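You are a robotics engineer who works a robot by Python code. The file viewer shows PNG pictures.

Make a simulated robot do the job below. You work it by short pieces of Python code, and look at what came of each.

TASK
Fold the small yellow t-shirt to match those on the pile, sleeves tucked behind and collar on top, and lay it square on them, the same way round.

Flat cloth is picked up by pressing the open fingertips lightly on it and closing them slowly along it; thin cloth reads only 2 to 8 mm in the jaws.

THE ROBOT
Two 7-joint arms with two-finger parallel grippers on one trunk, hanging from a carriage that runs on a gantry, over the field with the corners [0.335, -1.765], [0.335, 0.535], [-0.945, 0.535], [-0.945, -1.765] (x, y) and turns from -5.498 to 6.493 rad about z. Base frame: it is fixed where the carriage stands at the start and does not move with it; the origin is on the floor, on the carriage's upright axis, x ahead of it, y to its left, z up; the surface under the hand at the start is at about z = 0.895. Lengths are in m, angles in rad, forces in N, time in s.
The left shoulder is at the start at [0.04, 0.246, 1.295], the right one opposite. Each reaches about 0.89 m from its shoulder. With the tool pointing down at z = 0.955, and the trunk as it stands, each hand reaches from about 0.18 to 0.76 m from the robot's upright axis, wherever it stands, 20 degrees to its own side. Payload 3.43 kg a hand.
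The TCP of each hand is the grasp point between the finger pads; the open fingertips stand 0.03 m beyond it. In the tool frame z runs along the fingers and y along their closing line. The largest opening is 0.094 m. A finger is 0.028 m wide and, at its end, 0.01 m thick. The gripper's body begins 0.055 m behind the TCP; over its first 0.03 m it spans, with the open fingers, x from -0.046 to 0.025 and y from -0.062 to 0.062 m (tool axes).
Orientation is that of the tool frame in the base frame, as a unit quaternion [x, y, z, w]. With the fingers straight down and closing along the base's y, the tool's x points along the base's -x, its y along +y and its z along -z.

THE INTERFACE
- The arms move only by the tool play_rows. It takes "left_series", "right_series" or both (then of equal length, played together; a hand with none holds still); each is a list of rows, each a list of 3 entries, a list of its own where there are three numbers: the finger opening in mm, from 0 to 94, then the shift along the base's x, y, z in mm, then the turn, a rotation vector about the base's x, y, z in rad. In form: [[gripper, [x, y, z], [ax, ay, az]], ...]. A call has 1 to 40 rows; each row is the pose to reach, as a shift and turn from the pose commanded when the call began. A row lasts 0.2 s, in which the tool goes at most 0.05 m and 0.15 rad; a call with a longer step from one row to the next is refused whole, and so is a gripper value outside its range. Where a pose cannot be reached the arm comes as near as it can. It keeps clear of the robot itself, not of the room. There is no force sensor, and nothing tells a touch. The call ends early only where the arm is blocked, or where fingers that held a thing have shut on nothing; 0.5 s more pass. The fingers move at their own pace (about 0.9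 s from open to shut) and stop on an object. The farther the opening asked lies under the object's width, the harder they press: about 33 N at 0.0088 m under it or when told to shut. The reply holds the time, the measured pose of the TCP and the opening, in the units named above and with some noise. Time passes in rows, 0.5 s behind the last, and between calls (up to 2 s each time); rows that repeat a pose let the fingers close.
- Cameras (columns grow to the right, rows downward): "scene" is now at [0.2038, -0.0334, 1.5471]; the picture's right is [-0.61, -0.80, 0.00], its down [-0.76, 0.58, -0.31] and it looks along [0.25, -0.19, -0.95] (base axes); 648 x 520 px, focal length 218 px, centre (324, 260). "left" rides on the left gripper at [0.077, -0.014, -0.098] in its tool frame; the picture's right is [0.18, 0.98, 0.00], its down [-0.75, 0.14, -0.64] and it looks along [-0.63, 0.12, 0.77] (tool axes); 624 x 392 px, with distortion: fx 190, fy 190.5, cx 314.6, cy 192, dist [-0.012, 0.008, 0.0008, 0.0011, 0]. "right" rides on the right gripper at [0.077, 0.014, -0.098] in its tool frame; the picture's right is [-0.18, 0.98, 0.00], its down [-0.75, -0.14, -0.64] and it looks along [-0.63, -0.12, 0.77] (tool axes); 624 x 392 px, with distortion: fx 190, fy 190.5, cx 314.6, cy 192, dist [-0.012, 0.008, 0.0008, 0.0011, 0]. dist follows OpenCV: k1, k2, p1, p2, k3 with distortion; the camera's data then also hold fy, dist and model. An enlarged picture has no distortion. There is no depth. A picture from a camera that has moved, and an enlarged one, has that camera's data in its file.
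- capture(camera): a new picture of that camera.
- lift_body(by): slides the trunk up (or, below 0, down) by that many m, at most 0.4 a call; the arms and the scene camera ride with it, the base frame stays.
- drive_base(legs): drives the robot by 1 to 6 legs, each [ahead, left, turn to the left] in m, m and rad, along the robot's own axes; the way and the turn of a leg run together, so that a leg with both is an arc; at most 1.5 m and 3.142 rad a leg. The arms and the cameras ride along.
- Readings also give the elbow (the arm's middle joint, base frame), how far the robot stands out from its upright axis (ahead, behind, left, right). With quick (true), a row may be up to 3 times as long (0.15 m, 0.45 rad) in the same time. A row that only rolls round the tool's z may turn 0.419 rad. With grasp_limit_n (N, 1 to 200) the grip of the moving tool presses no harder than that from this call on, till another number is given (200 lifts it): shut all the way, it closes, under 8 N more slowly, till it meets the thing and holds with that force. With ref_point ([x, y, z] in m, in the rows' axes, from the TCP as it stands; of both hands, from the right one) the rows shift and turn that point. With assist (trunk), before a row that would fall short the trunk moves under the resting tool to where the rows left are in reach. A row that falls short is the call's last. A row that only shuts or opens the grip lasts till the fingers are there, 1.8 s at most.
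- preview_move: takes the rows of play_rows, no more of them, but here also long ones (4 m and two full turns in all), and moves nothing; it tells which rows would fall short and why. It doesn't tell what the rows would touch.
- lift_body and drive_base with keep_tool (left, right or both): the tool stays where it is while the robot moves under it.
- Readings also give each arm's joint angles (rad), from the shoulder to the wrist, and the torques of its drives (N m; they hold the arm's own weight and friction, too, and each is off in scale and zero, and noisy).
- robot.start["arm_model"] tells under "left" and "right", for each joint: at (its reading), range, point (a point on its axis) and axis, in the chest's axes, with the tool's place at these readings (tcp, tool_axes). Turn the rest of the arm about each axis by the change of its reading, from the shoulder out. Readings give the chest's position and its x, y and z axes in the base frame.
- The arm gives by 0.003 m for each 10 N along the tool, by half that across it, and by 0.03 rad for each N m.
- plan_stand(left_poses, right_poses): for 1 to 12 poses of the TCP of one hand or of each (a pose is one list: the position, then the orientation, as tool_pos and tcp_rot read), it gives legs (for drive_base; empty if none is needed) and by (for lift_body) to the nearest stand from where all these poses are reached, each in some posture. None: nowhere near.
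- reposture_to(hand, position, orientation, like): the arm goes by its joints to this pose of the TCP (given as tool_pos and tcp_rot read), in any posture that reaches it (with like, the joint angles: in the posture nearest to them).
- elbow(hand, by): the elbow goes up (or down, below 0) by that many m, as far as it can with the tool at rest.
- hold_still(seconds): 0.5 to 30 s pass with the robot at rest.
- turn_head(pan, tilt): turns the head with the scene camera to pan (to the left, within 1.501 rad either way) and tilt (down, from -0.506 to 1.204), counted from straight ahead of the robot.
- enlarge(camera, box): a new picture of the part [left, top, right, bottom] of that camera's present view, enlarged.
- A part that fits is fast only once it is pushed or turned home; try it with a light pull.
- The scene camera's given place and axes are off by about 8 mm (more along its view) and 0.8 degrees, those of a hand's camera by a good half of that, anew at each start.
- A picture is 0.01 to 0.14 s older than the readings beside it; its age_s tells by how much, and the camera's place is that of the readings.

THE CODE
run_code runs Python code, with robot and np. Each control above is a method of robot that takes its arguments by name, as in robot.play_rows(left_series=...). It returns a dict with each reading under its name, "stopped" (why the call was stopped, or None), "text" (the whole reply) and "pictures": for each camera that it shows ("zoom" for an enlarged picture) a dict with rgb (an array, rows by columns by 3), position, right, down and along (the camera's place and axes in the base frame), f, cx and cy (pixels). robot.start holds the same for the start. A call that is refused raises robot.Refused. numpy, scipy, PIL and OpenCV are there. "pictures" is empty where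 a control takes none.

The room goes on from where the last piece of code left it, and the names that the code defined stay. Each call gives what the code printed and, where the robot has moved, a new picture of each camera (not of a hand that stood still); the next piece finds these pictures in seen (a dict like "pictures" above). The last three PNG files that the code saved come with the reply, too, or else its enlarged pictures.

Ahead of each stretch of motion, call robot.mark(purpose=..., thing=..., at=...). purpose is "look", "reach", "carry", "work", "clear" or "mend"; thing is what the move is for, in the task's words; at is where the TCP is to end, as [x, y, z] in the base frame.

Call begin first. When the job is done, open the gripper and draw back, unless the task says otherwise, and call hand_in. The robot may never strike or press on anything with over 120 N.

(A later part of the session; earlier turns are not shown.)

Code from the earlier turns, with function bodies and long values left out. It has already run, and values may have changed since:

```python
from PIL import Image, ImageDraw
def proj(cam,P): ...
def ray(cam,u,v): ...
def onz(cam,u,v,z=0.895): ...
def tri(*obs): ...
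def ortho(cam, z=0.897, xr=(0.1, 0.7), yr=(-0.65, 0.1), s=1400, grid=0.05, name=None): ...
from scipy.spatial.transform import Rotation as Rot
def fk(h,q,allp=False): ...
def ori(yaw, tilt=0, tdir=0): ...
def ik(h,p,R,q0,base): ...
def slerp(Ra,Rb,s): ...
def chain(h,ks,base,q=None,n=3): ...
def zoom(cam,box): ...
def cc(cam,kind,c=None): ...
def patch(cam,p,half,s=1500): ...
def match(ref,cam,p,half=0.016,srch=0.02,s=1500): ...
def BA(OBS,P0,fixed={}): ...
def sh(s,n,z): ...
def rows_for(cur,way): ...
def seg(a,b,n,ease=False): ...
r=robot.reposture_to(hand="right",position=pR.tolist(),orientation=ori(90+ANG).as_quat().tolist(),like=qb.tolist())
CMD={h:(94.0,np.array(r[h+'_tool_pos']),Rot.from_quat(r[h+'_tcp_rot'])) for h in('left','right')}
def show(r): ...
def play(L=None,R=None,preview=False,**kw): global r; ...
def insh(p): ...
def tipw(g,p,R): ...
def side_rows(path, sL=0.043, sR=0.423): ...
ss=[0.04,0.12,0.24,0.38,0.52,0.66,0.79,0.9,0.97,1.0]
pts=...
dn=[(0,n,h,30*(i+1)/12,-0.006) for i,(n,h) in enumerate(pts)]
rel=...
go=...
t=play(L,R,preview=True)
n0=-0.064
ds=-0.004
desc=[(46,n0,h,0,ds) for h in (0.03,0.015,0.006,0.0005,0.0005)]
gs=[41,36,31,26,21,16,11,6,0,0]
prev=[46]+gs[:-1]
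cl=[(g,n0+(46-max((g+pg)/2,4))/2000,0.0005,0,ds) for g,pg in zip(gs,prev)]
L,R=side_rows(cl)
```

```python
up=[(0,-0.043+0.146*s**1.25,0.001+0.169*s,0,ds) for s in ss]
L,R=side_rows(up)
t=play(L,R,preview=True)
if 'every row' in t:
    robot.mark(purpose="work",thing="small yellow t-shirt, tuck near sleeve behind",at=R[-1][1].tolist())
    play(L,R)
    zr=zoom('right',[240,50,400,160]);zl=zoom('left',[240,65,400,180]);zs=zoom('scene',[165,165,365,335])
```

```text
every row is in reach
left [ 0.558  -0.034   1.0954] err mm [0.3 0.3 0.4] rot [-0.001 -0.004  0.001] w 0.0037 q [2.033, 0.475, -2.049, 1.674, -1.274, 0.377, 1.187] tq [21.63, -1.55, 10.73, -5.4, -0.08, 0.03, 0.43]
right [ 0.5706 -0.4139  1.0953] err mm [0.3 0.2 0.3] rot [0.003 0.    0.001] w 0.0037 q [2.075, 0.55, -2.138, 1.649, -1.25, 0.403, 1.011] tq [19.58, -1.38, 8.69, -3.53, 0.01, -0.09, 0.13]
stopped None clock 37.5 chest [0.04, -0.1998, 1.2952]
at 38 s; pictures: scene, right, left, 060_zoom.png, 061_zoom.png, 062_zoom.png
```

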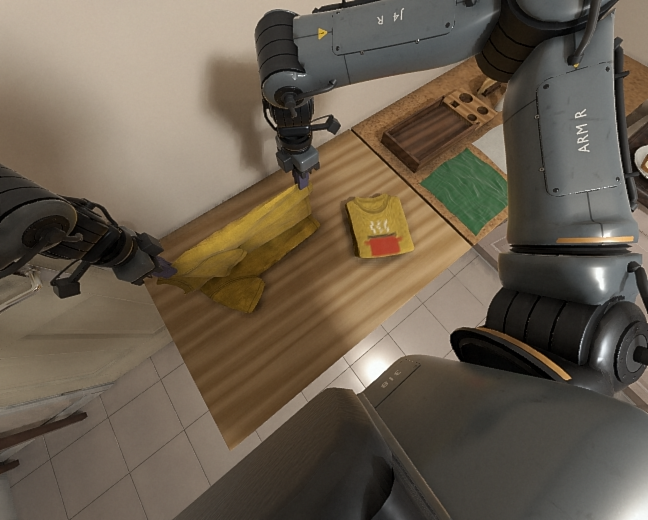

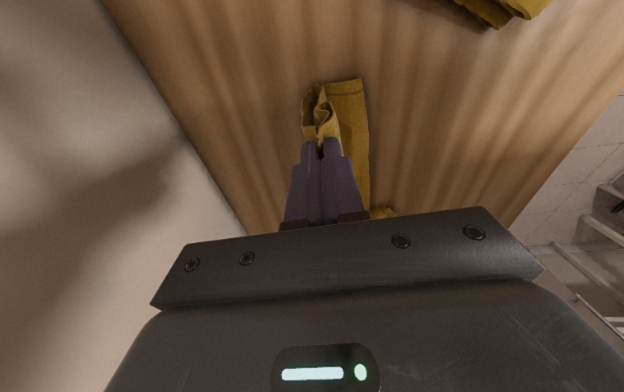

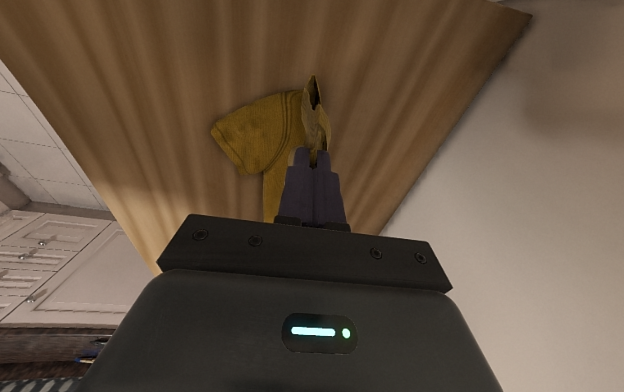

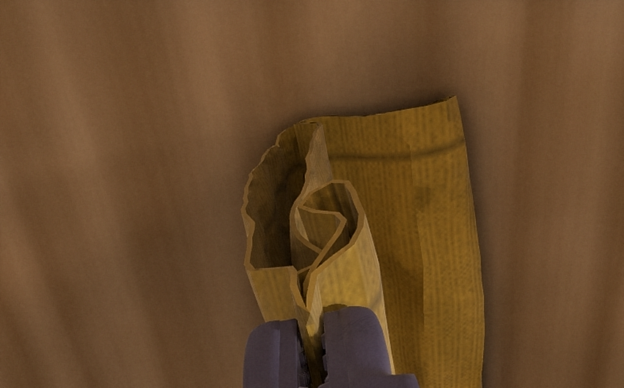

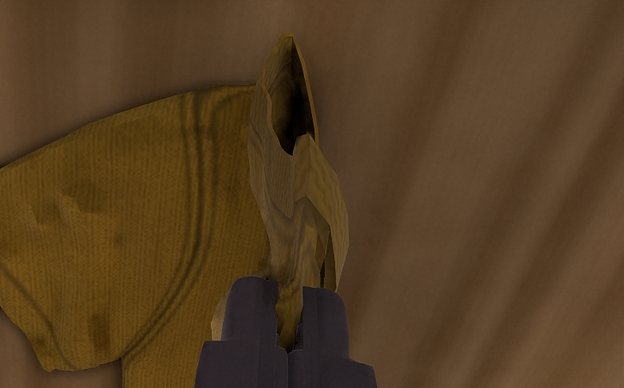

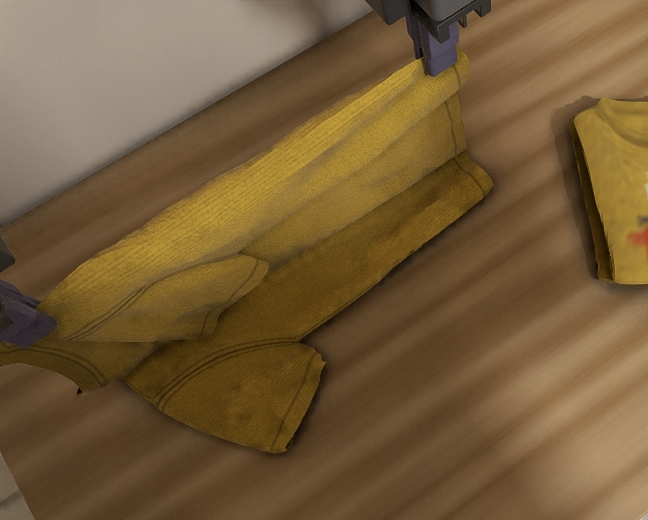

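```python
c=cc(zs,'scene')
for nm,uv in {'tip':(212,338),'cuff under':(268,264),'armpit':(243,254)}.items():
    print(nm,[(z,insh(onz(c,*uv,z)).tolist()) for z in (0.905,0.92,0.94,0.96,0.98,1.0)])
for nm,uv in {'tip1':(283,452),'under1':(326,362),'ap1':(302,341),'hem1':(493,187),'hemcrease':(467,150),'shcrease':(124,380)}.items(): print(nm,insh(onz(c,*uv,0.9)))
z_=zoom('scene',[195,245,285,320])
```

```text
tip [(0.905, [0.1087, 0.0863]), (0.92, [0.1114, 0.0792]), (0.94, [0.115, 0.0698]), (0.96, [0.1186, 0.0604]), (0.98, [0.1222, 0.0509]), (1.0, [0.1258, 0.0415])]
cuff under [(0.905, [0.1942, 0.1178]), (0.92, [0.1949, 0.11]), (0.94, [0.1959, 0.0995]), (0.96, [0.1968, 0.0891]), (0.98, [0.1978, 0.0787]), (1.0, [0.1987, 0.0683])]
armpit [(0.905, [0.1802, 0.1432]), (0.92, [0.1813, 0.1348]), (0.94, [0.1826, 0.1236]), (0.96, [0.184, 0.1124]), (0.98, [0.1854, 0.1012]), (1.0, [0.1868, 0.09])]
tip1 [ 0.1016 -0.0491]
under1 [ 0.1822 -0.0028]
ap1 [0.1757 0.0299]
hem1 [0.431  0.0435]
hemcrease [0.437  0.0967]
shcrease [0.0192 0.106 ]
at 39 s; pictures: 064_zoom.png
```

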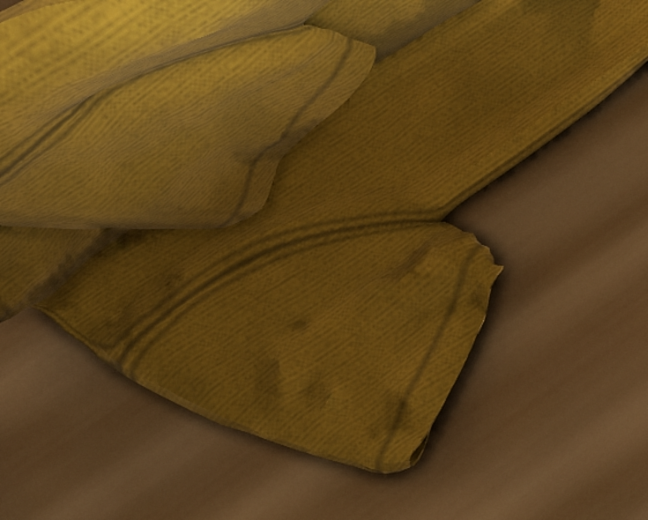

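```python
pts=[(0.092,0.168),(0.076,0.162),(0.060,0.150),(0.047,0.130),(0.036,0.108),(0.024,0.087),(0.008,0.067),(-0.008,0.050),(-0.023,0.034),(-0.035,0.023),(-0.043,0.016),(-0.047,0.012)]
dn=[(0,n,h,-30*(i+1)/12,ds) for i,(n,h) in enumerate(pts)]
L,R=side_rows(dn)
t=play(L,R,preview=True)
if 'every row' in t:
    robot.mark(purpose="work",thing="small yellow t-shirt, tuck near sleeve behind",at=R[-1][1].tolist())
    play(L,R)
    zr=zoom('right',[140,80,400,240]);zl=zoom('left',[260,70,520,230]);zs=zoom('scene',[185,195,365,345])
```

```text
every row is in reach
left [ 0.3927 -0.0398  0.9332] err mm [-0.1 -0.1  0.2] rot [-0.003 -0.003  0.001] w 0.0037 q [1.733, 0.403, -2.285, 2.388, -1.201, -0.836, 1.981] tq [17.03, -0.72, 7.81, 1.01, -0.48, -0.43, 0.42]
right [ 0.4055 -0.4195  0.9334] err mm [0.1 0.  0.4] rot [-0.    -0.003  0.   ] w 0.0037 q [1.609, 0.915, -2.162, 2.41, -0.998, -0.902, 1.278] tq [13.23, 0.18, 6.54, 3.27, 0.27, -0.4, 0.04]
stopped None clock 41.4 chest [0.0402, -0.1999, 1.2948]
at 42 s; pictures: scene, right, left, 067_zoom.png, 068_zoom.png, 069_zoom.png
```

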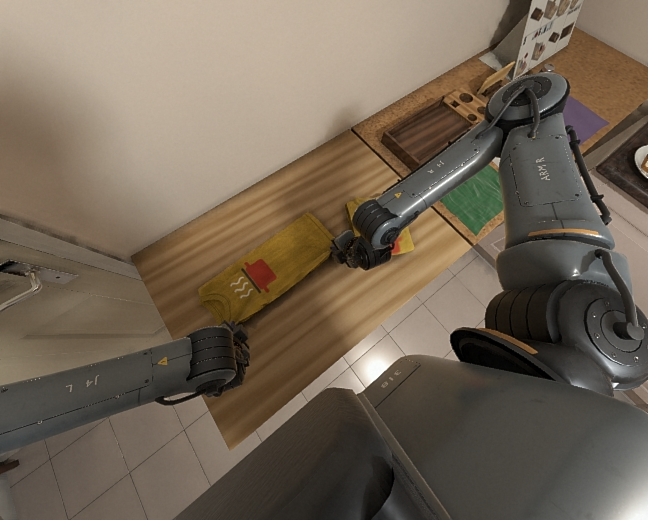

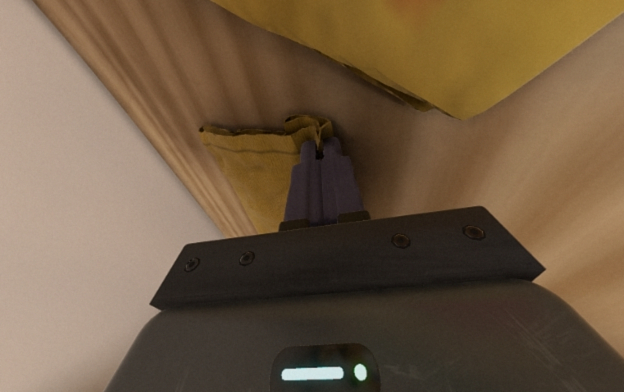

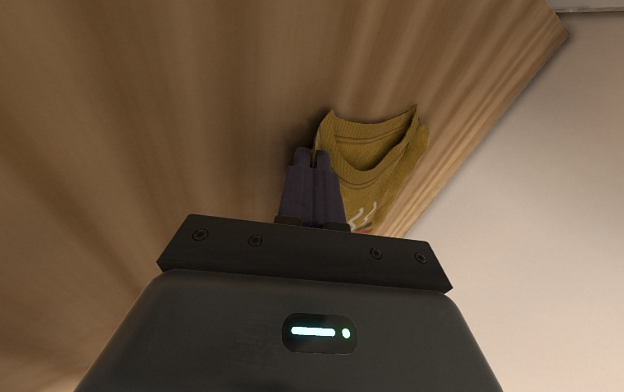

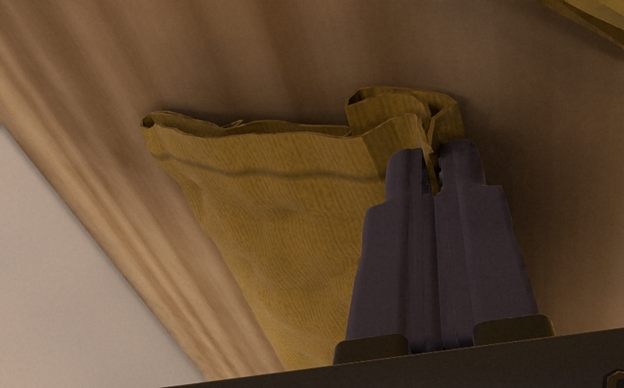

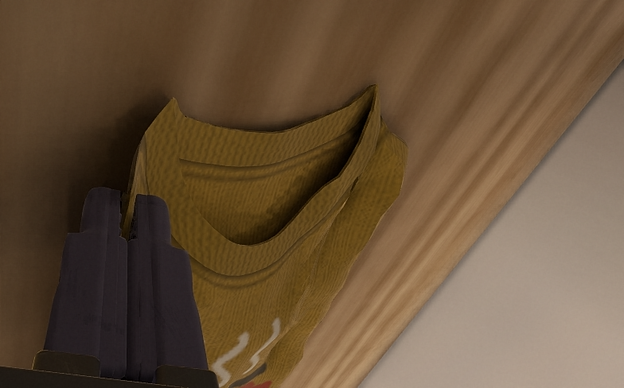

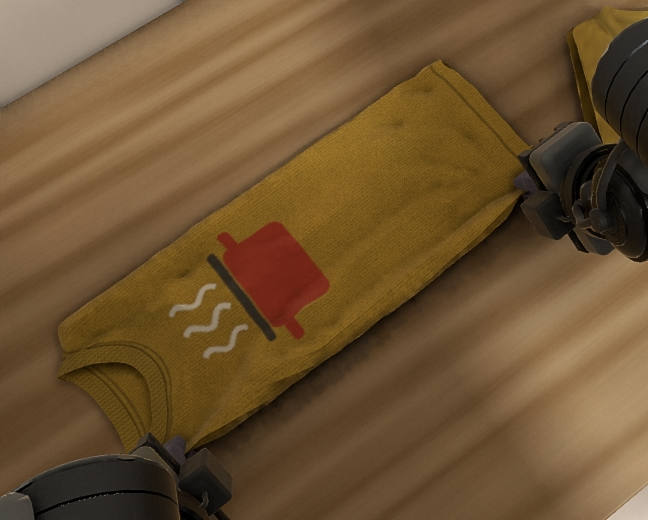

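```python
zr=zoom('right',[260,100,364,165]);zs2=zoom('scene',[270,215,360,290])
c=cc(zr,'right')
ortho(cc(zs,'scene'),z=0.906,xr=(0.3,0.65),yr=(-0.52,0.06),s=1800,name='o1.png')
Image.fromarray(zr['rgb']).resize((1248,776),Image.LANCZOS).point(lambda v:min(255,int(v*1.7))).save('o2.png');Image.fromarray(zs2['rgb']).save('o3.png')
```

```text
at 42 s; pictures: o1.png, o2.png, o3.png
```

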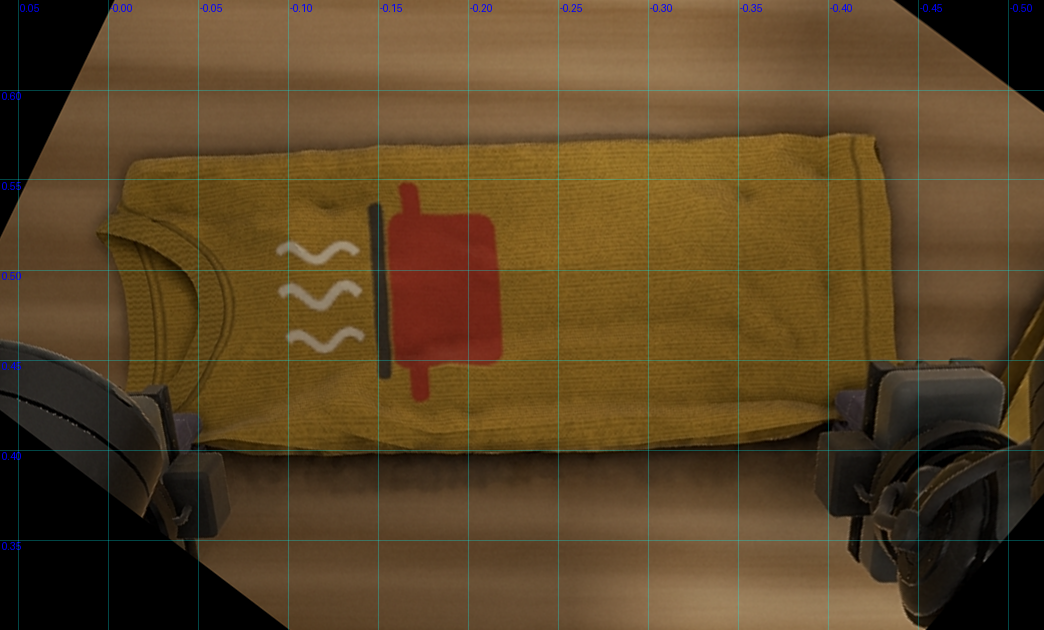

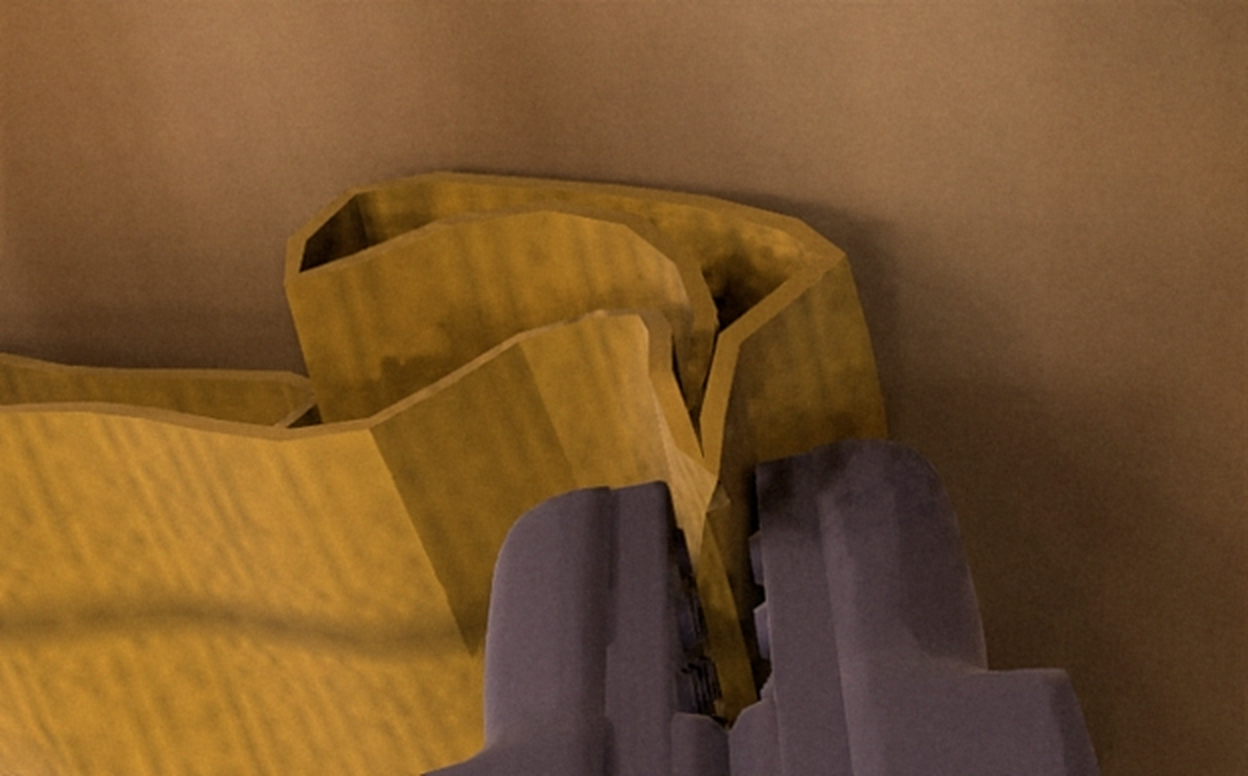

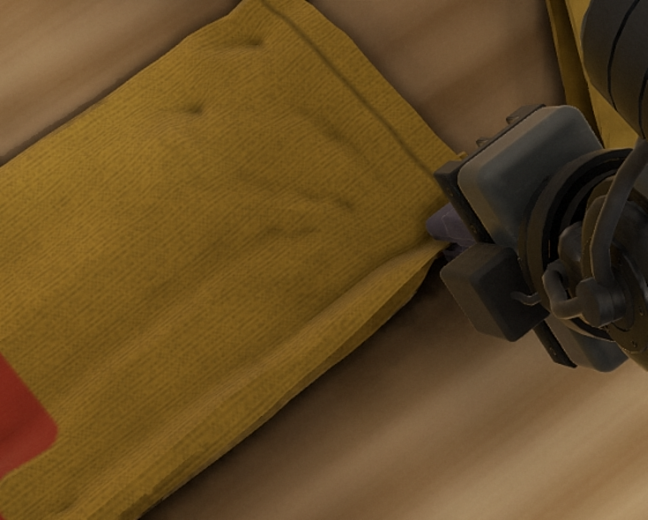

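```python
F=np.array([0.3025,-0.5295]);PA=-27.5
uv_=np.array([np.cos(np.radians(PA)),np.sin(np.radians(PA))]);vv_=np.array([-uv_[1],uv_[0]])
def pair(c,az,half=0.063,splay=10,lean=0,g=0):
    # c: fingertip midpoint, az: collar direction; lean>0: wrists lean toward the fold end
    u=np.array([np.cos(np.radians(az)),np.sin(np.radians(az)),0]);v=np.array([-u[1],u[0],0])
    Rl=Rot.from_rotvec(-v*np.radians(lean))
    a=tipw(g,np.array(c)+half*v,Rl*ori(az-90,splay,az+90));b=tipw(g,np.array(c)-half*v,Rl*ori(az+90,splay,az-90))
    return a,b
def segd(a,b,c,d):
    s=np.linspace(0,1,12)[:,None];A=a+(b-a)*s;B=c+(d-c)*s;return np.min(np.linalg.norm(A[:,None]-B[None],axis=2))
def test(poses,base,ql,qr):
    ol,qls=chain('left',[(a[1],a[2]) for a,b in poses],base,ql);orr,qrs=chain('right',[(b[1],b[2]) for a,b in poses],base,qr)
    ds_=[]
    for a,b in zip(qls,qrs):
        A=fk('left',a,True)[2];B=fk('right',b,True)[2]
        ds_.append(round(min(segd(A[i],A[i+1],B[j],B[j+1]) for i in(3,4,5) for j in (3,4,5)),2))
    print(base,ol,orr,ds_);return qls,qrs
ql=np.array(r['left_joint angles']);qr=np.array(r['right_joint angles'])
mid=sh(0.219,0.024,0.9)
pick=[pair(mid,91.9),pair(mid+[0,0,0.12],91.9),pair(mid+[0,0,0.25],91.9),pair(mid+[0.04,0,0.26],60),pair(mid+[0.08,0,0.26],30),pair(mid+[0.10,0,0.26],0)]
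for base in [(0.04,-0.2,1.295,0),(0.04,-0.2,1.4,0)]:
    a,b=test(pick,base,ql,qr);print(np.round(a,2));print(np.round(b,2))
def pp(a,z): return np.r_[F+a*uv_,z]
put=[pair(pp(0.235,1.15),PA),pair(pp(0.12,1.03),PA,lean=20),pair(pp(0.02,0.945),PA,lean=45),pair(pp(-0.03,0.99),PA,lean=35)]
for d in (0.36,0.40,0.44):
  for z in (1.295,1.4):
    test(put,(*np.round(F-d*uv_,3),z,PA),a[-1],b[-1])
for bs in [(-0.08,-0.5,1.295,0),(-0.08,-0.5,1.4,0),(-0.05,-0.5,1.4,0)]: test(put,bs,a[-1],b[-1])
```

```text
(0.04, -0.2, 1.295, 0) ['0.00!', '0.00!', '0.00!', '0.26', '0.38', '0.36'] ['0.31', '0.32', '0.32', '0.31', '0.32', '0.35'] [np.float64(0.12), np.float64(0.09), np.float64(0.06), np.float64(0.16), np.float64(0.18), np.float64(0.18)]
[[ 1.24  0.22 -1.56  1.74 -1.47 -0.46  3.  ]
 [ 1.62  0.22 -1.61  1.79 -1.47 -0.03  3.  ]
 [ 2.11  0.14 -1.69  1.71 -1.47  0.45  3.  ]
 [ 2.28  0.3  -1.88  1.96 -1.15  0.43  2.75]
 [ 2.24  0.33 -1.99  1.75 -1.09  0.53  2.  ]
 [ 2.19  0.24 -2.08  1.46 -1.11  0.7   1.27]]
[[ 1.66 -0.02 -2.12  1.16 -1.16  0.45 -0.4 ]
 [ 1.95  0.   -2.16  1.32 -1.14  0.68 -0.31]
 [ 2.24 -0.05 -2.24  1.31 -1.15  0.99 -0.33]
 [ 2.22  0.06 -2.24  1.27 -1.15  0.97  0.12]
 [ 2.2   0.19 -2.18  1.32 -1.14  0.85  0.62]
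 [ 2.21  0.32 -2.09  1.5  -1.12  0.69  1.22]]
(0.04, -0.2, 1.4, 0) ['0.00', '0.00!', '0.00!', '0.25', '0.39', '0.38'] ['0.29', '0.31', '0.32', '0.33', '0.35', '0.37'] [np.float64(0.12), np.float64(0.11), np.float64(0.08), np.float64(0.18), np.float64(0.18), np.float64(0.18)]
[[ 1.    0.15 -1.57  1.59 -1.46 -0.73  3.  ]
 [ 1.28  0.23 -1.57  1.76 -1.47 -0.41  3.  ]
 [ 1.72  0.21 -1.62  1.78 -1.47  0.07  3.  ]
 [ 2.02  0.28 -1.91  1.99 -1.14  0.15  2.75]
 [ 2.    0.35 -1.97  1.78 -1.07  0.27  1.98]
 [ 1.96  0.28 -2.02  1.49 -1.09  0.46  1.26]]
[[ 1.38 -0.1  -2.08  0.84 -1.17  0.31 -0.6 ]
 [ 1.7  -0.01 -2.13  1.19 -1.15  0.48 -0.38]
 [ 2.01 -0.   -2.17  1.33 -1.14  0.73 -0.3 ]
 [ 1.99  0.12 -2.15  1.31 -1.14  0.71  0.14]
 [ 1.97  0.24 -2.1   1.36 -1.12  0.61  0.63]
 [ 1.97  0.36 -2.03  1.54 -1.1   0.45  1.22]]
(np.float64(-0.017), np.float64(-0.363), 1.295, -27.5) ['0.33', '0.40', '0.13', '0.00!'] ['0.33', '0.40', '0.13', '0.00!'] [np.float64(0.17), np.float64(0.18), np.float64(0.11), np.float64(0.12)]
(np.float64(-0.017), np.float64(-0.363), 1.4, -27.5) ['0.36', '0.42', '0.19', '0.16'] ['0.36', '0.42', '0.18', '0.16'] [np.float64(0.18), np.float64(0.18), np.float64(0.18), np.float64(0.18)]
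(np.float64(-0.052), np.float64(-0.345), 1.295, -27.5) ['0.31', '0.41', '0.22', '0.03'] ['0.31', '0.41', '0.22', '0.04'] [np.float64(0.15), np.float64(0.18), np.float64(0.17), np.float64(0.17)]
(np.float64(-0.052), np.float64(-0.345), 1.4, -27.5) ['0.33', '0.43', '0.43', '0.23'] ['0.33', '0.43', '0.43', '0.23'] [np.float64(0.17), np.float64(0.18), np.float64(0.18), np.float64(0.18)]
(np.float64(-0.088), np.float64(-0.326), 1.295, -27.5) ['0.01', '0.41', '0.32', '0.14'] ['0.01', '0.41', '0.32', '0.14'] [np.float64(0.14), np.float64(0.18), np.float64(0.18), np.float64(0.18)]
(np.float64(-0.088), np.float64(-0.326), 1.4, -27.5) ['0.20', '0.44', '0.51', '0.32'] ['0.20', '0.44', '0.51', '0.32'] [np.float64(0.14), np.float64(0.18), np.float64(0.18), np.float64(0.18)]
(-0.08, -0.5, 1.295, 0) ['0.00!', '0.46', '0.28', '0.11'] ['0.29', '0.31', '0.00!', '0.00!'] [np.float64(0.17), np.float64(0.18), np.float64(0.18), np.float64(0.18)]
(-0.08, -0.5, 1.4, 0) ['0.02', '0.48', '0.49', '0.30'] ['0.33', '0.33', '0.00!', '0.00!'] [np.float64(0.18), np.float64(0.18), np.float64(0.16), np.float64(0.18)]
(-0.05, -0.5, 1.4, 0) ['0.12', '0.48', '0.42', '0.23'] ['0.33', '0.31', '0.00!', '0.00!'] [np.float64(0.18), np.float64(0.18), np.float64(0.16), np.float64(0.17)]
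at 42 s; pictures: none, as the robot has not moved
```

```python
rel=[(16,-0.047,0.0125,-30,ds),(18,-0.048,0.013,-29,ds),(18,-0.052,0.015,-27,ds),(18,-0.061,0.022,-23,ds),(18,-0.069,0.036,-18,ds),(26,-0.069,0.058,-12,ds),(40,-0.062,0.085,-6,ds),(56,-0.055,0.105,0,ds)]
L,R=side_rows(rel)
t=play(L,R,preview=True)
if 'every row' in t:
    robot.mark(purpose="clear",thing="small yellow t-shirt, near crease",at=R[-1][1].tolist())
    play(L,R)
    zs=zoom('scene',[185,195,365,345]);zr=zoom('right',[160,60,400,210]);zl=zoom('left',[260,50,500,200])
    ortho(cc(zs,'scene'),z=0.906,xr=(0.3,0.65),yr=(-0.52,0.06),s=1800,name='o1.png')
    Image.fromarray(zr['rgb']).save('o2.png');Image.fromarray(zl['rgb']).save('o3.png')
```

```text
every row is in reach
left [ 0.3999 -0.0397  1.0305] err mm [ 0.1 -0.2  0.5] rot [-0.003 -0.     0.001] w 0.0562 q [1.995, 0.625, -2.056, 2.271, -1.18, 0.119, 1.616] tq [17.13, -1.58, 9.51, -2.99, -0.12, -0.12, 0.46]
right [ 0.4122 -0.4192  1.0303] err mm [-0.2  0.1  0.3] rot [-0.003 -0.     0.001] w 0.0562 q [1.96, 0.833, -2.032, 2.26, -1.281, 0.094, 1.351] tq [14.82, -2.07, 8.38, -1.05, -0.04, -0.15, 0.04]
stopped None clock 44.1 chest [0.04, -0.1999, 1.2949]
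at 44 s; pictures: scene, right, left, o1.png, o2.png, o3.png
```

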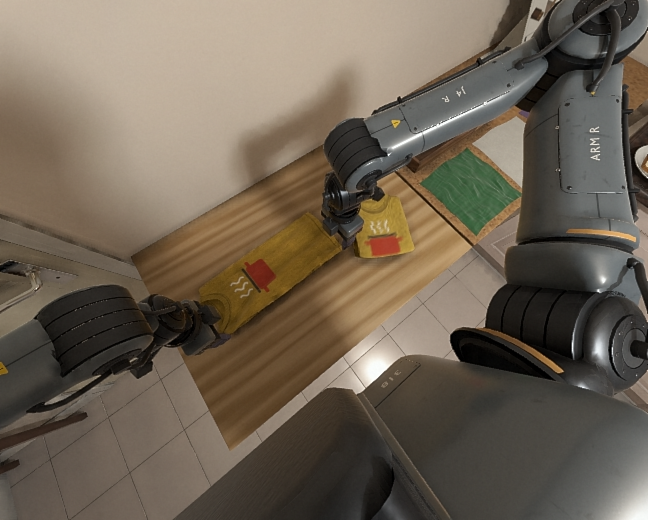

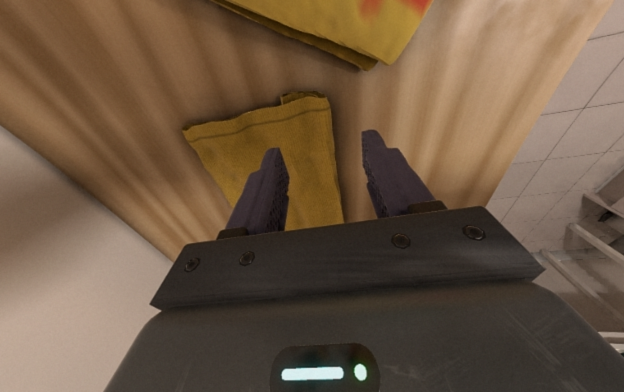

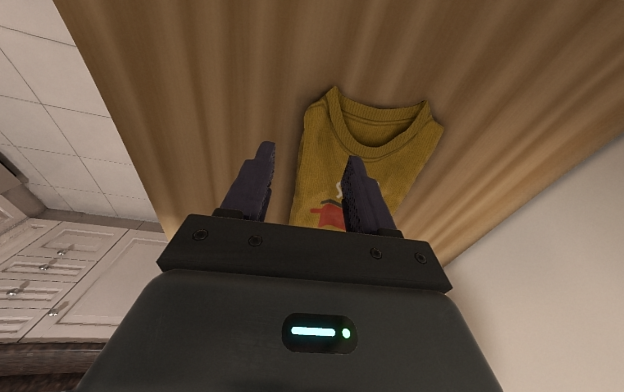

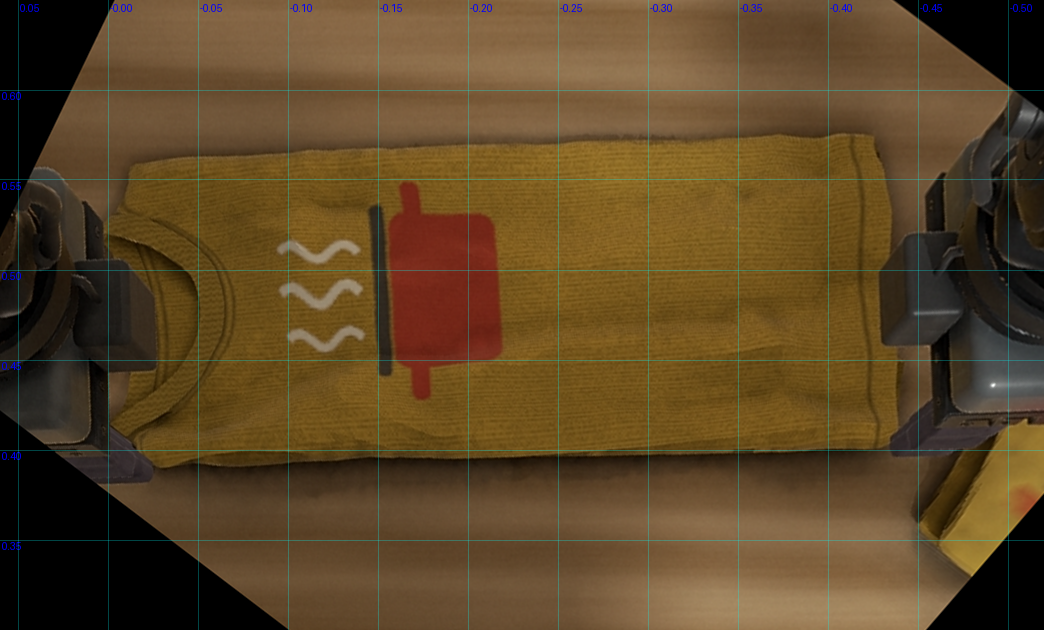

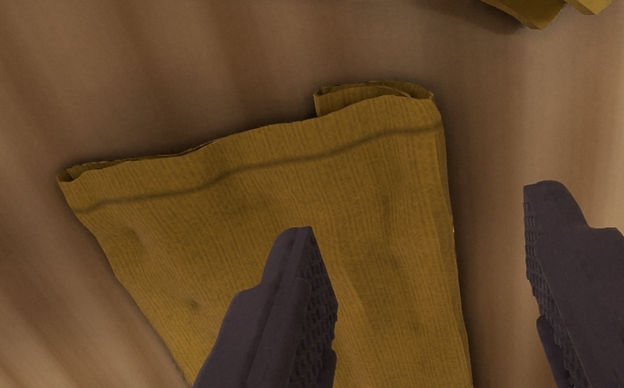

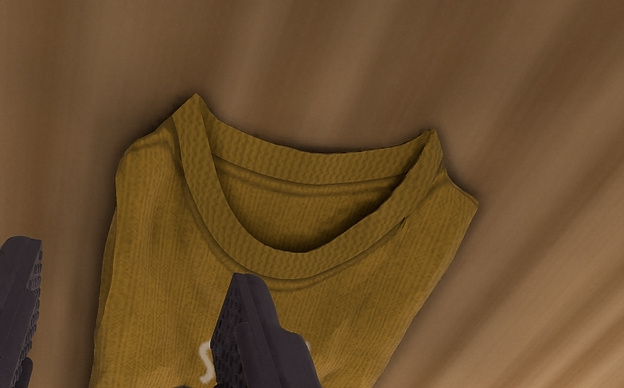

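```python
ql=np.array(r['left_joint angles']);qr=np.array(r['right_joint angles'])
mid=sh(0.219,0.0227,0.9)
for base in [(0.0,-0.36,1.295,25),(0.0,-0.40,1.295,30),(-0.03,-0.36,1.295,30),(0.04,-0.40,1.295,30),(0.04,-0.40,1.295,40),(0.0,-0.40,1.38,30),(0.04,-0.3,1.295,25)]:
    hd=base[3];fw=np.array([np.cos(np.radians(hd)),np.sin(np.radians(hd)),0]);c_=np.r_[base[:2],1.16]+0.55*fw
    pick=[pair(mid+[0,0,0.05],91.9),pair(mid,91.9),pair(mid+[0,0,0.12],91.9),pair(mid+[0,0,0.23],91.9),pair((mid+[0,0,0.25]+c_)/2,(91.9+hd)/2),pair(c_,hd)]
    a,b=test(pick,base,ql,qr)
    print('   elbows R',np.round(Rot.from_euler('z',hd,degrees=True).apply(fk('right',b[1],True)[2][3])+base[:3],2),np.round(a[1],2))
```

```text
(0.0, -0.36, 1.295, 25) ['0.20', '0.27', '0.13', '0.12', '0.38', '0.35'] ['0.31', '0.31', '0.30', '0.28', '0.31', '0.35'] [np.float64(0.17), np.float64(0.17), np.float64(0.17), np.float64(0.15), np.float64(0.17), np.float64(0.18)]
   elbows R [ 0.46 -0.45  1.3 ] [ 1.56  0.07 -1.88  1.64 -1.19 -0.19  2.73]
(0.0, -0.4, 1.295, 30) ['0.30', '0.30', '0.26', '0.24', '0.39', '0.35'] ['0.31', '0.31', '0.30', '0.27', '0.31', '0.35'] [np.float64(0.17), np.float64(0.17), np.float64(0.17), np.float64(0.15), np.float64(0.18), np.float64(0.18)]
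   elbows R [ 0.47 -0.46  1.3 ] [ 1.56  0.07 -1.89  1.59 -1.16 -0.16  2.6 ]
(-0.03, -0.36, 1.295, 30) ['0.28', '0.28', '0.28', '0.25', '0.39', '0.35'] ['0.29', '0.30', '0.28', '0.22', '0.30', '0.35'] [np.float64(0.17), np.float64(0.17), np.float64(0.17), np.float64(0.15), np.float64(0.17), np.float64(0.18)]
   elbows R [ 0.45 -0.44  1.3 ] [ 1.54 -0.08 -1.86  1.42 -1.19 -0.14  2.58]
(0.04, -0.4, 1.295, 30) ['0.23', '0.30', '0.17', '0.15', '0.39', '0.35'] ['0.33', '0.34', '0.32', '0.30', '0.32', '0.35'] [np.float64(0.18), np.float64(0.18), np.float64(0.18), np.float64(0.16), np.float64(0.18), np.float64(0.18)]
   elbows R [ 0.51 -0.47  1.31] [ 1.58  0.13 -1.9   1.76 -1.17 -0.21  2.7 ]
(0.04, -0.4, 1.295, 40) ['0.30', '0.30', '0.29', '0.27', '0.40', '0.35'] ['0.32', '0.33', '0.30', '0.27', '0.31', '0.35'] [np.float64(0.18), np.float64(0.18), np.float64(0.18), np.float64(0.17), np.float64(0.18), np.float64(0.18)]
   elbows R [ 0.56 -0.48  1.31] [ 1.56 -0.06 -1.88  1.61 -1.17 -0.17  2.56]
(0.0, -0.4, 1.38, 30) ['0.31', '0.32', '0.30', '0.25', '0.39', '0.37'] ['0.32', '0.32', '0.31', '0.29', '0.33', '0.37'] [np.float64(0.17), np.float64(0.17), np.float64(0.17), np.float64(0.17), np.float64(0.18), np.float64(0.18)]
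   elbows R [ 0.45 -0.43  1.31] [ 1.3   0.07 -1.82  1.42 -1.14 -0.36  2.4 ]
(0.04, -0.3, 1.295, 25) ['0.00', '0.08', '0.00', '0.00', '0.39', '0.35'] ['0.33', '0.33', '0.32', '0.29', '0.32', '0.35'] [np.float64(0.18), np.float64(0.18), np.float64(0.18), np.float64(0.17), np.float64(0.18), np.float64(0.18)]
   elbows R [ 0.52 -0.46  1.31] [ 1.55 -0.05 -1.87  1.72 -1.24 -0.24  2.93]
at 44 s; pictures: none, as the robot has not moved
```

```python
def leg_to(x,y,hd):
    cp=r['chest position'];ax=r['chest axes'];bx,by,h0=r['robot x, y, heading']
    th=np.radians(hd)-h0;d=Rot.from_euler('z',-h0).apply([x-cp[0],y-cp[1],0])[:2]
    if abs(th)<1e-4:return [float(d[0]),float(d[1]),0.0]
    V=np.array([[np.sin(th),-(1-np.cos(th))],[1-np.cos(th),np.sin(th)]])/th
    return [float(v) for v in np.linalg.solve(V,d)]+[float(th)]
lg=leg_to(-0.01,-0.38,30);print(lg)
robot.mark(purpose="reach",thing="small yellow t-shirt, middle fold line",at=[0.42,-0.385,1.03])
r=robot.drive_base(legs=[lg]);print(r['text'])
for h in CMD: CMD[h]=(56.0,np.array(r[h+'_tool_pos']),Rot.from_quat(r[h+'_tcp_rot']))
```

```text
[-0.09592525907482188, -0.1629316160151938, 0.5245987755982988]
clock: 46.1
left_tool_pos: [0.2193, -0.0566, 1.0302]
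left_tcp_rot: [0.479, 0.878, 0.002, 0.001]
left_width: 0.0562
left_joint angles: [1.993, 0.625, -2.056, 2.272, -1.18, 0.113, 1.618]
left_joint torques: [17.23, -1.77, 9.68, -2.99, -0.05, 0.07, 0.4]
left_elbow: [0.042, 0.143, 1.401]
right_tool_pos: [0.4242, -0.3766, 1.03]
right_tcp_rot: [0.878, -0.479, 0.001, 0.0]
right_width: 0.0562
right_joint angles: [1.958, 0.833, -2.032, 2.262, -1.279, 0.091, 1.353]
right_joint torques: [15.0, -2.32, 7.44, -0.62, -0.02, -0.05, 0.13]
right_elbow: [0.474, -0.647, 1.376]
trunk travel left (down, up): [-0.528, 0.253]
robot x, y, heading: [-0.0054, -0.3785, 0.539]
stands out: [0.42, 0.09, 0.5, 0.56]
chest position: [-0.0078, -0.3785, 1.2949]
chest axes: [[0.8577, 0.5142, 0.0001], [-0.5142, 0.8577, 0.0002], [0.0, -0.0002, 1.0]]
head pan, tilt: [-0.651, 1.253]
at 46 s; pictures: scene, right, left
```

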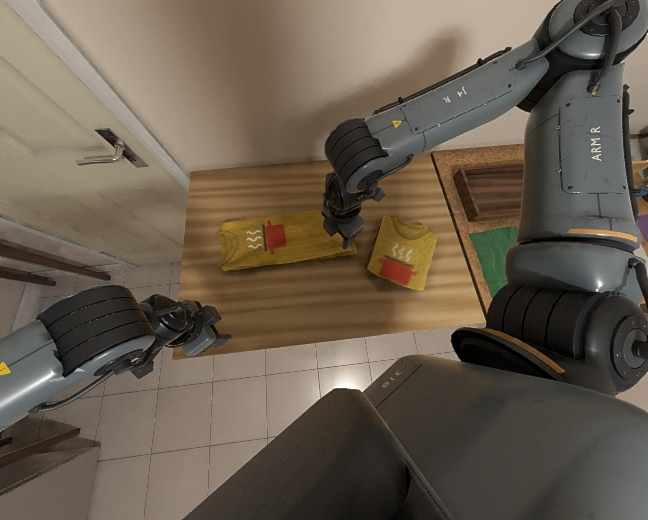

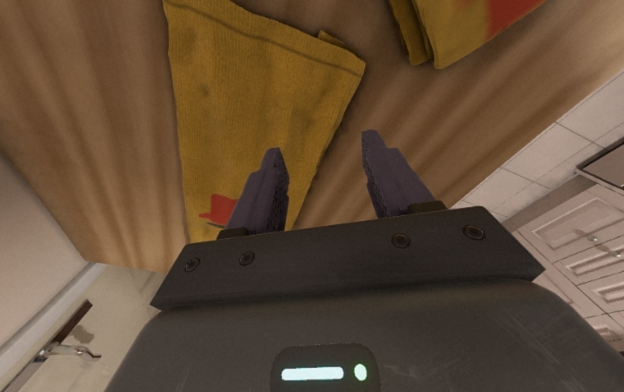

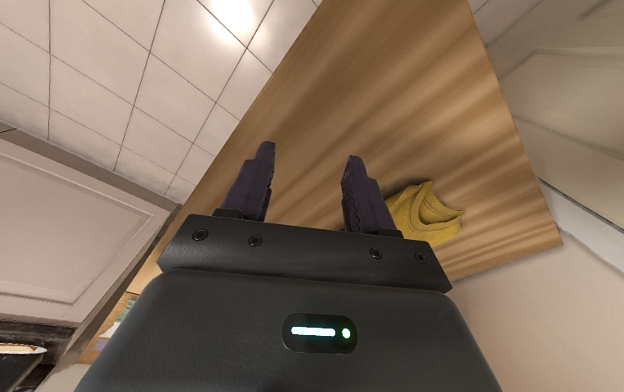

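```python
zs=zoom('scene',[205,165,450,345])
ortho(cc(zs,'scene'),z=0.906,xr=(0.3,0.65),yr=(-0.52,0.06),s=1800,name='o1.png')
zp=zoom('scene',[350,205,455,300])
ortho(cc(zp,'scene'),z=0.927,xr=(0.2,0.6),yr=(-0.78,-0.38),s=2000,name='o2.png')
SP=6
a,b=pair(sh(0.219,0.0227,0.945),91.9,splay=SP,g=58)
L=seg(CMD['left'],a,12,True);R=seg(CMD['right'],b,12,True)
a2,b2=pair(sh(0.219,0.0227,0.9),91.9,splay=SP,g=58);a3,b3=pair(sh(0.219,0.0227,1.14),91.9,splay=SP,g=0)
play(L+[a2]+seg(a2,a3,6),R+[b2]+seg(b2,b3,6),preview=True)
```

```text
every row is in reach
at 46 s; pictures: scene, o1.png, o2.png
```

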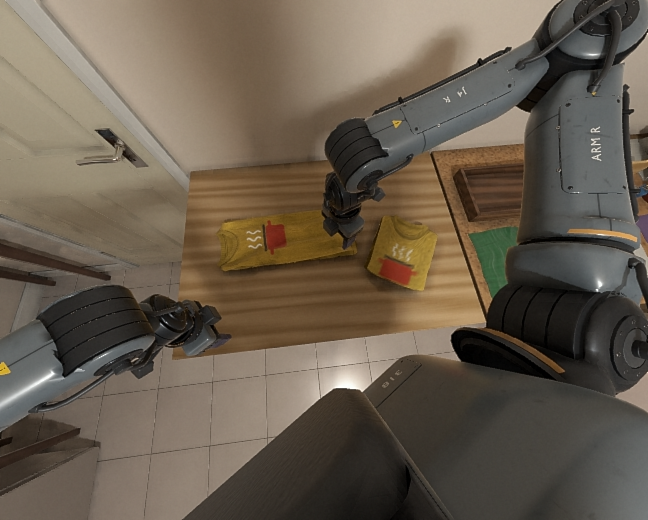

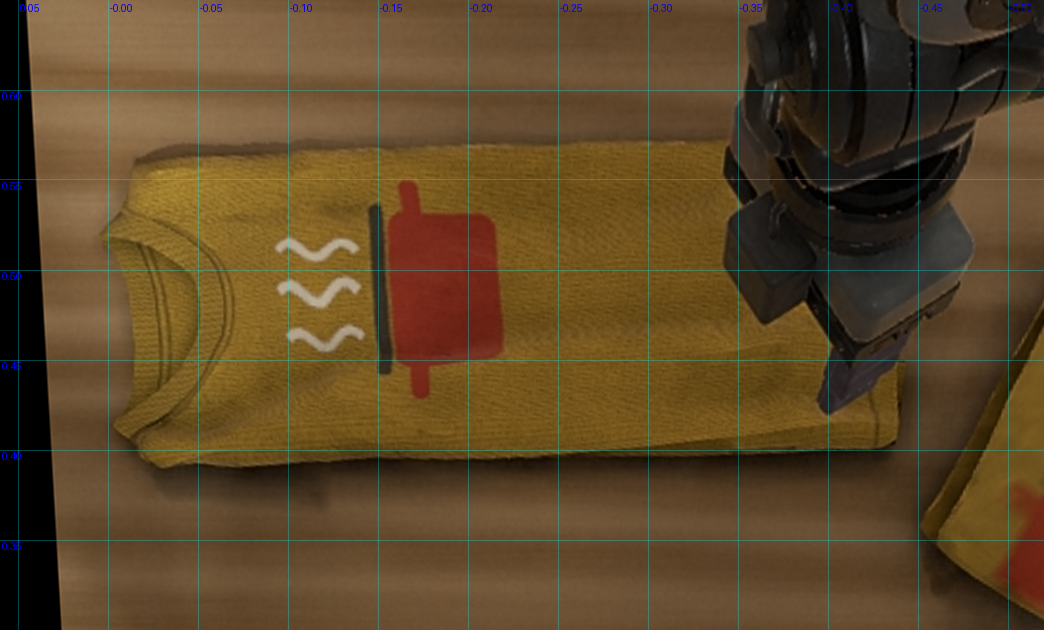

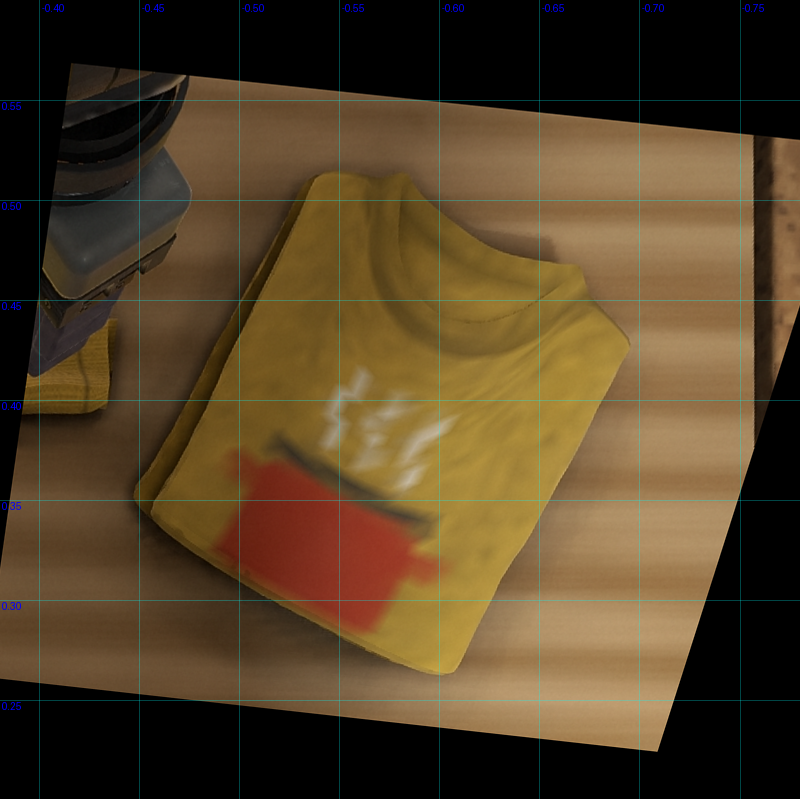

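```python
SM=0.224;NM=0.023
a,b=pair(sh(SM,NM,0.935),91.9,splay=SP,g=58,half=0.062)
a2,b2=pair(sh(SM,NM,0.8995),91.9,splay=SP,g=58,half=0.062)
def blend(c0,a,a2):
    w=seg(c0,a,11,True)
    return w+[seg(a,a2,20)[i] for i in (8,14,17,19)]
L=blend(CMD['left'],a,a2);R=blend(CMD['right'],b,b2)
robot.mark(purpose="reach",thing="small yellow t-shirt, middle fold line",at=R[-1][1].tolist())
play(L,R)
zr=zoom('right',[200,70,440,220]);zl=zoom('left',[200,70,440,220])
```

```text
left [ 0.4198 -0.2246  0.9308] err mm [ 1.  -0.6  1.5] rot [-0.006 -0.001 -0.003] w 0.0562 q [1.611, -0.08, -1.948, 1.457, -1.14, -0.007, 2.608] tq [19.23, -0.97, 9.37, -2.43, 0.21, -0.25, 0.38]
right [ 0.5496 -0.2204  0.931 ] err mm [ 0.6 -0.7  1.7] rot [ 0.004 -0.001 -0.001] w 0.0562 q [1.716, 0.295, -2.204, 1.29, -1.031, 0.394, -0.031] tq [21.37, -0.05, 6.31, -2.28, 0.0, -0.1, 0.12]
stopped None clock 49.3 chest [-0.0075, -0.3791, 1.2955]
at 49 s; pictures: scene, right, left, 086_zoom.png, 087_zoom.png
```

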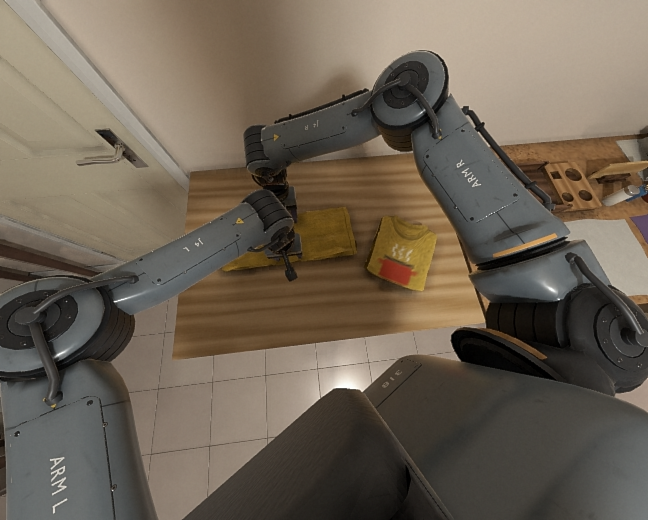

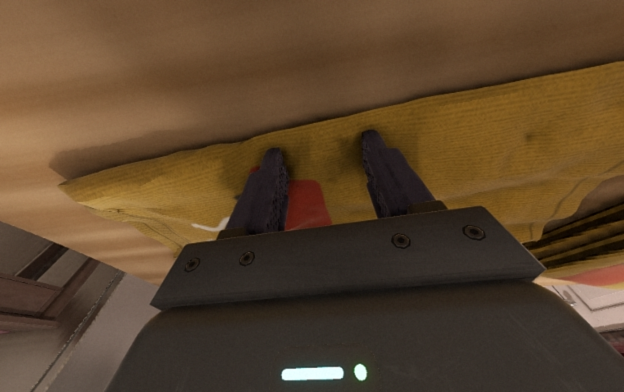

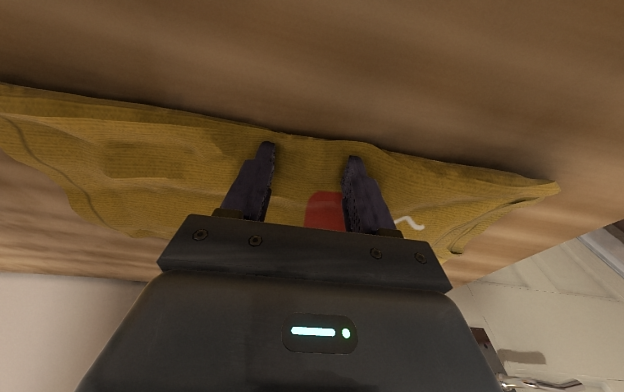

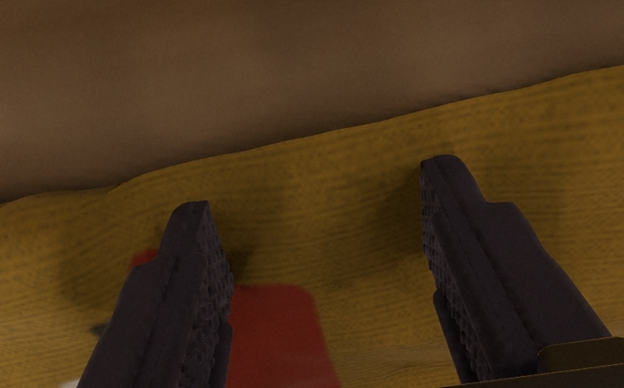

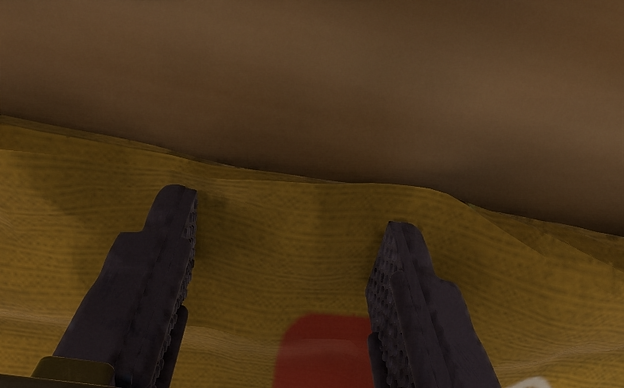

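```python
gs=[51,46,41,36,31,26,21,16,11,6,0,0]
a2,b2=pair(sh(SM,NM,0.899),91.9,splay=SP,g=0,half=0.062)
robot.mark(purpose="work",thing="small yellow t-shirt, pinch middle fold line",at=b2[1].tolist())
play([(g,*a2[1:]) for g in gs],[(g,*b2[1:]) for g in gs])
zr=zoom('right',[250,90,390,180]);zl=zoom('left',[245,95,385,185])
for i,z in enumerate((zr,zl)): Image.fromarray(z['rgb']).point(lambda v:min(255,int(v*1.8))).save(f'o{i+1}.png')
```

```text
left [ 0.4199 -0.2249  0.9311] err mm [ 1.1 -0.9  2.3] rot [-0.004 -0.005 -0.001] w 0.007 q [1.62, -0.086, -1.965, 1.459, -1.122, -0.002, 2.62] tq [19.12, 0.09, 8.52, -2.5, -0.22, -0.13, 0.46]
right [ 0.5494 -0.2195  0.9307] err mm [0.4 0.2 1.9] rot [-0.002 -0.003 -0.001] w 0.0085 q [1.709, 0.288, -2.206, 1.281, -1.033, 0.391, -0.031] tq [20.8, -0.39, 6.05, -2.36, 0.07, 0.0, 0.15]
stopped None clock 58.7 chest [-0.0074, -0.3791, 1.2979]
at 59 s; pictures: scene, right, left, o1.png, o2.png
```

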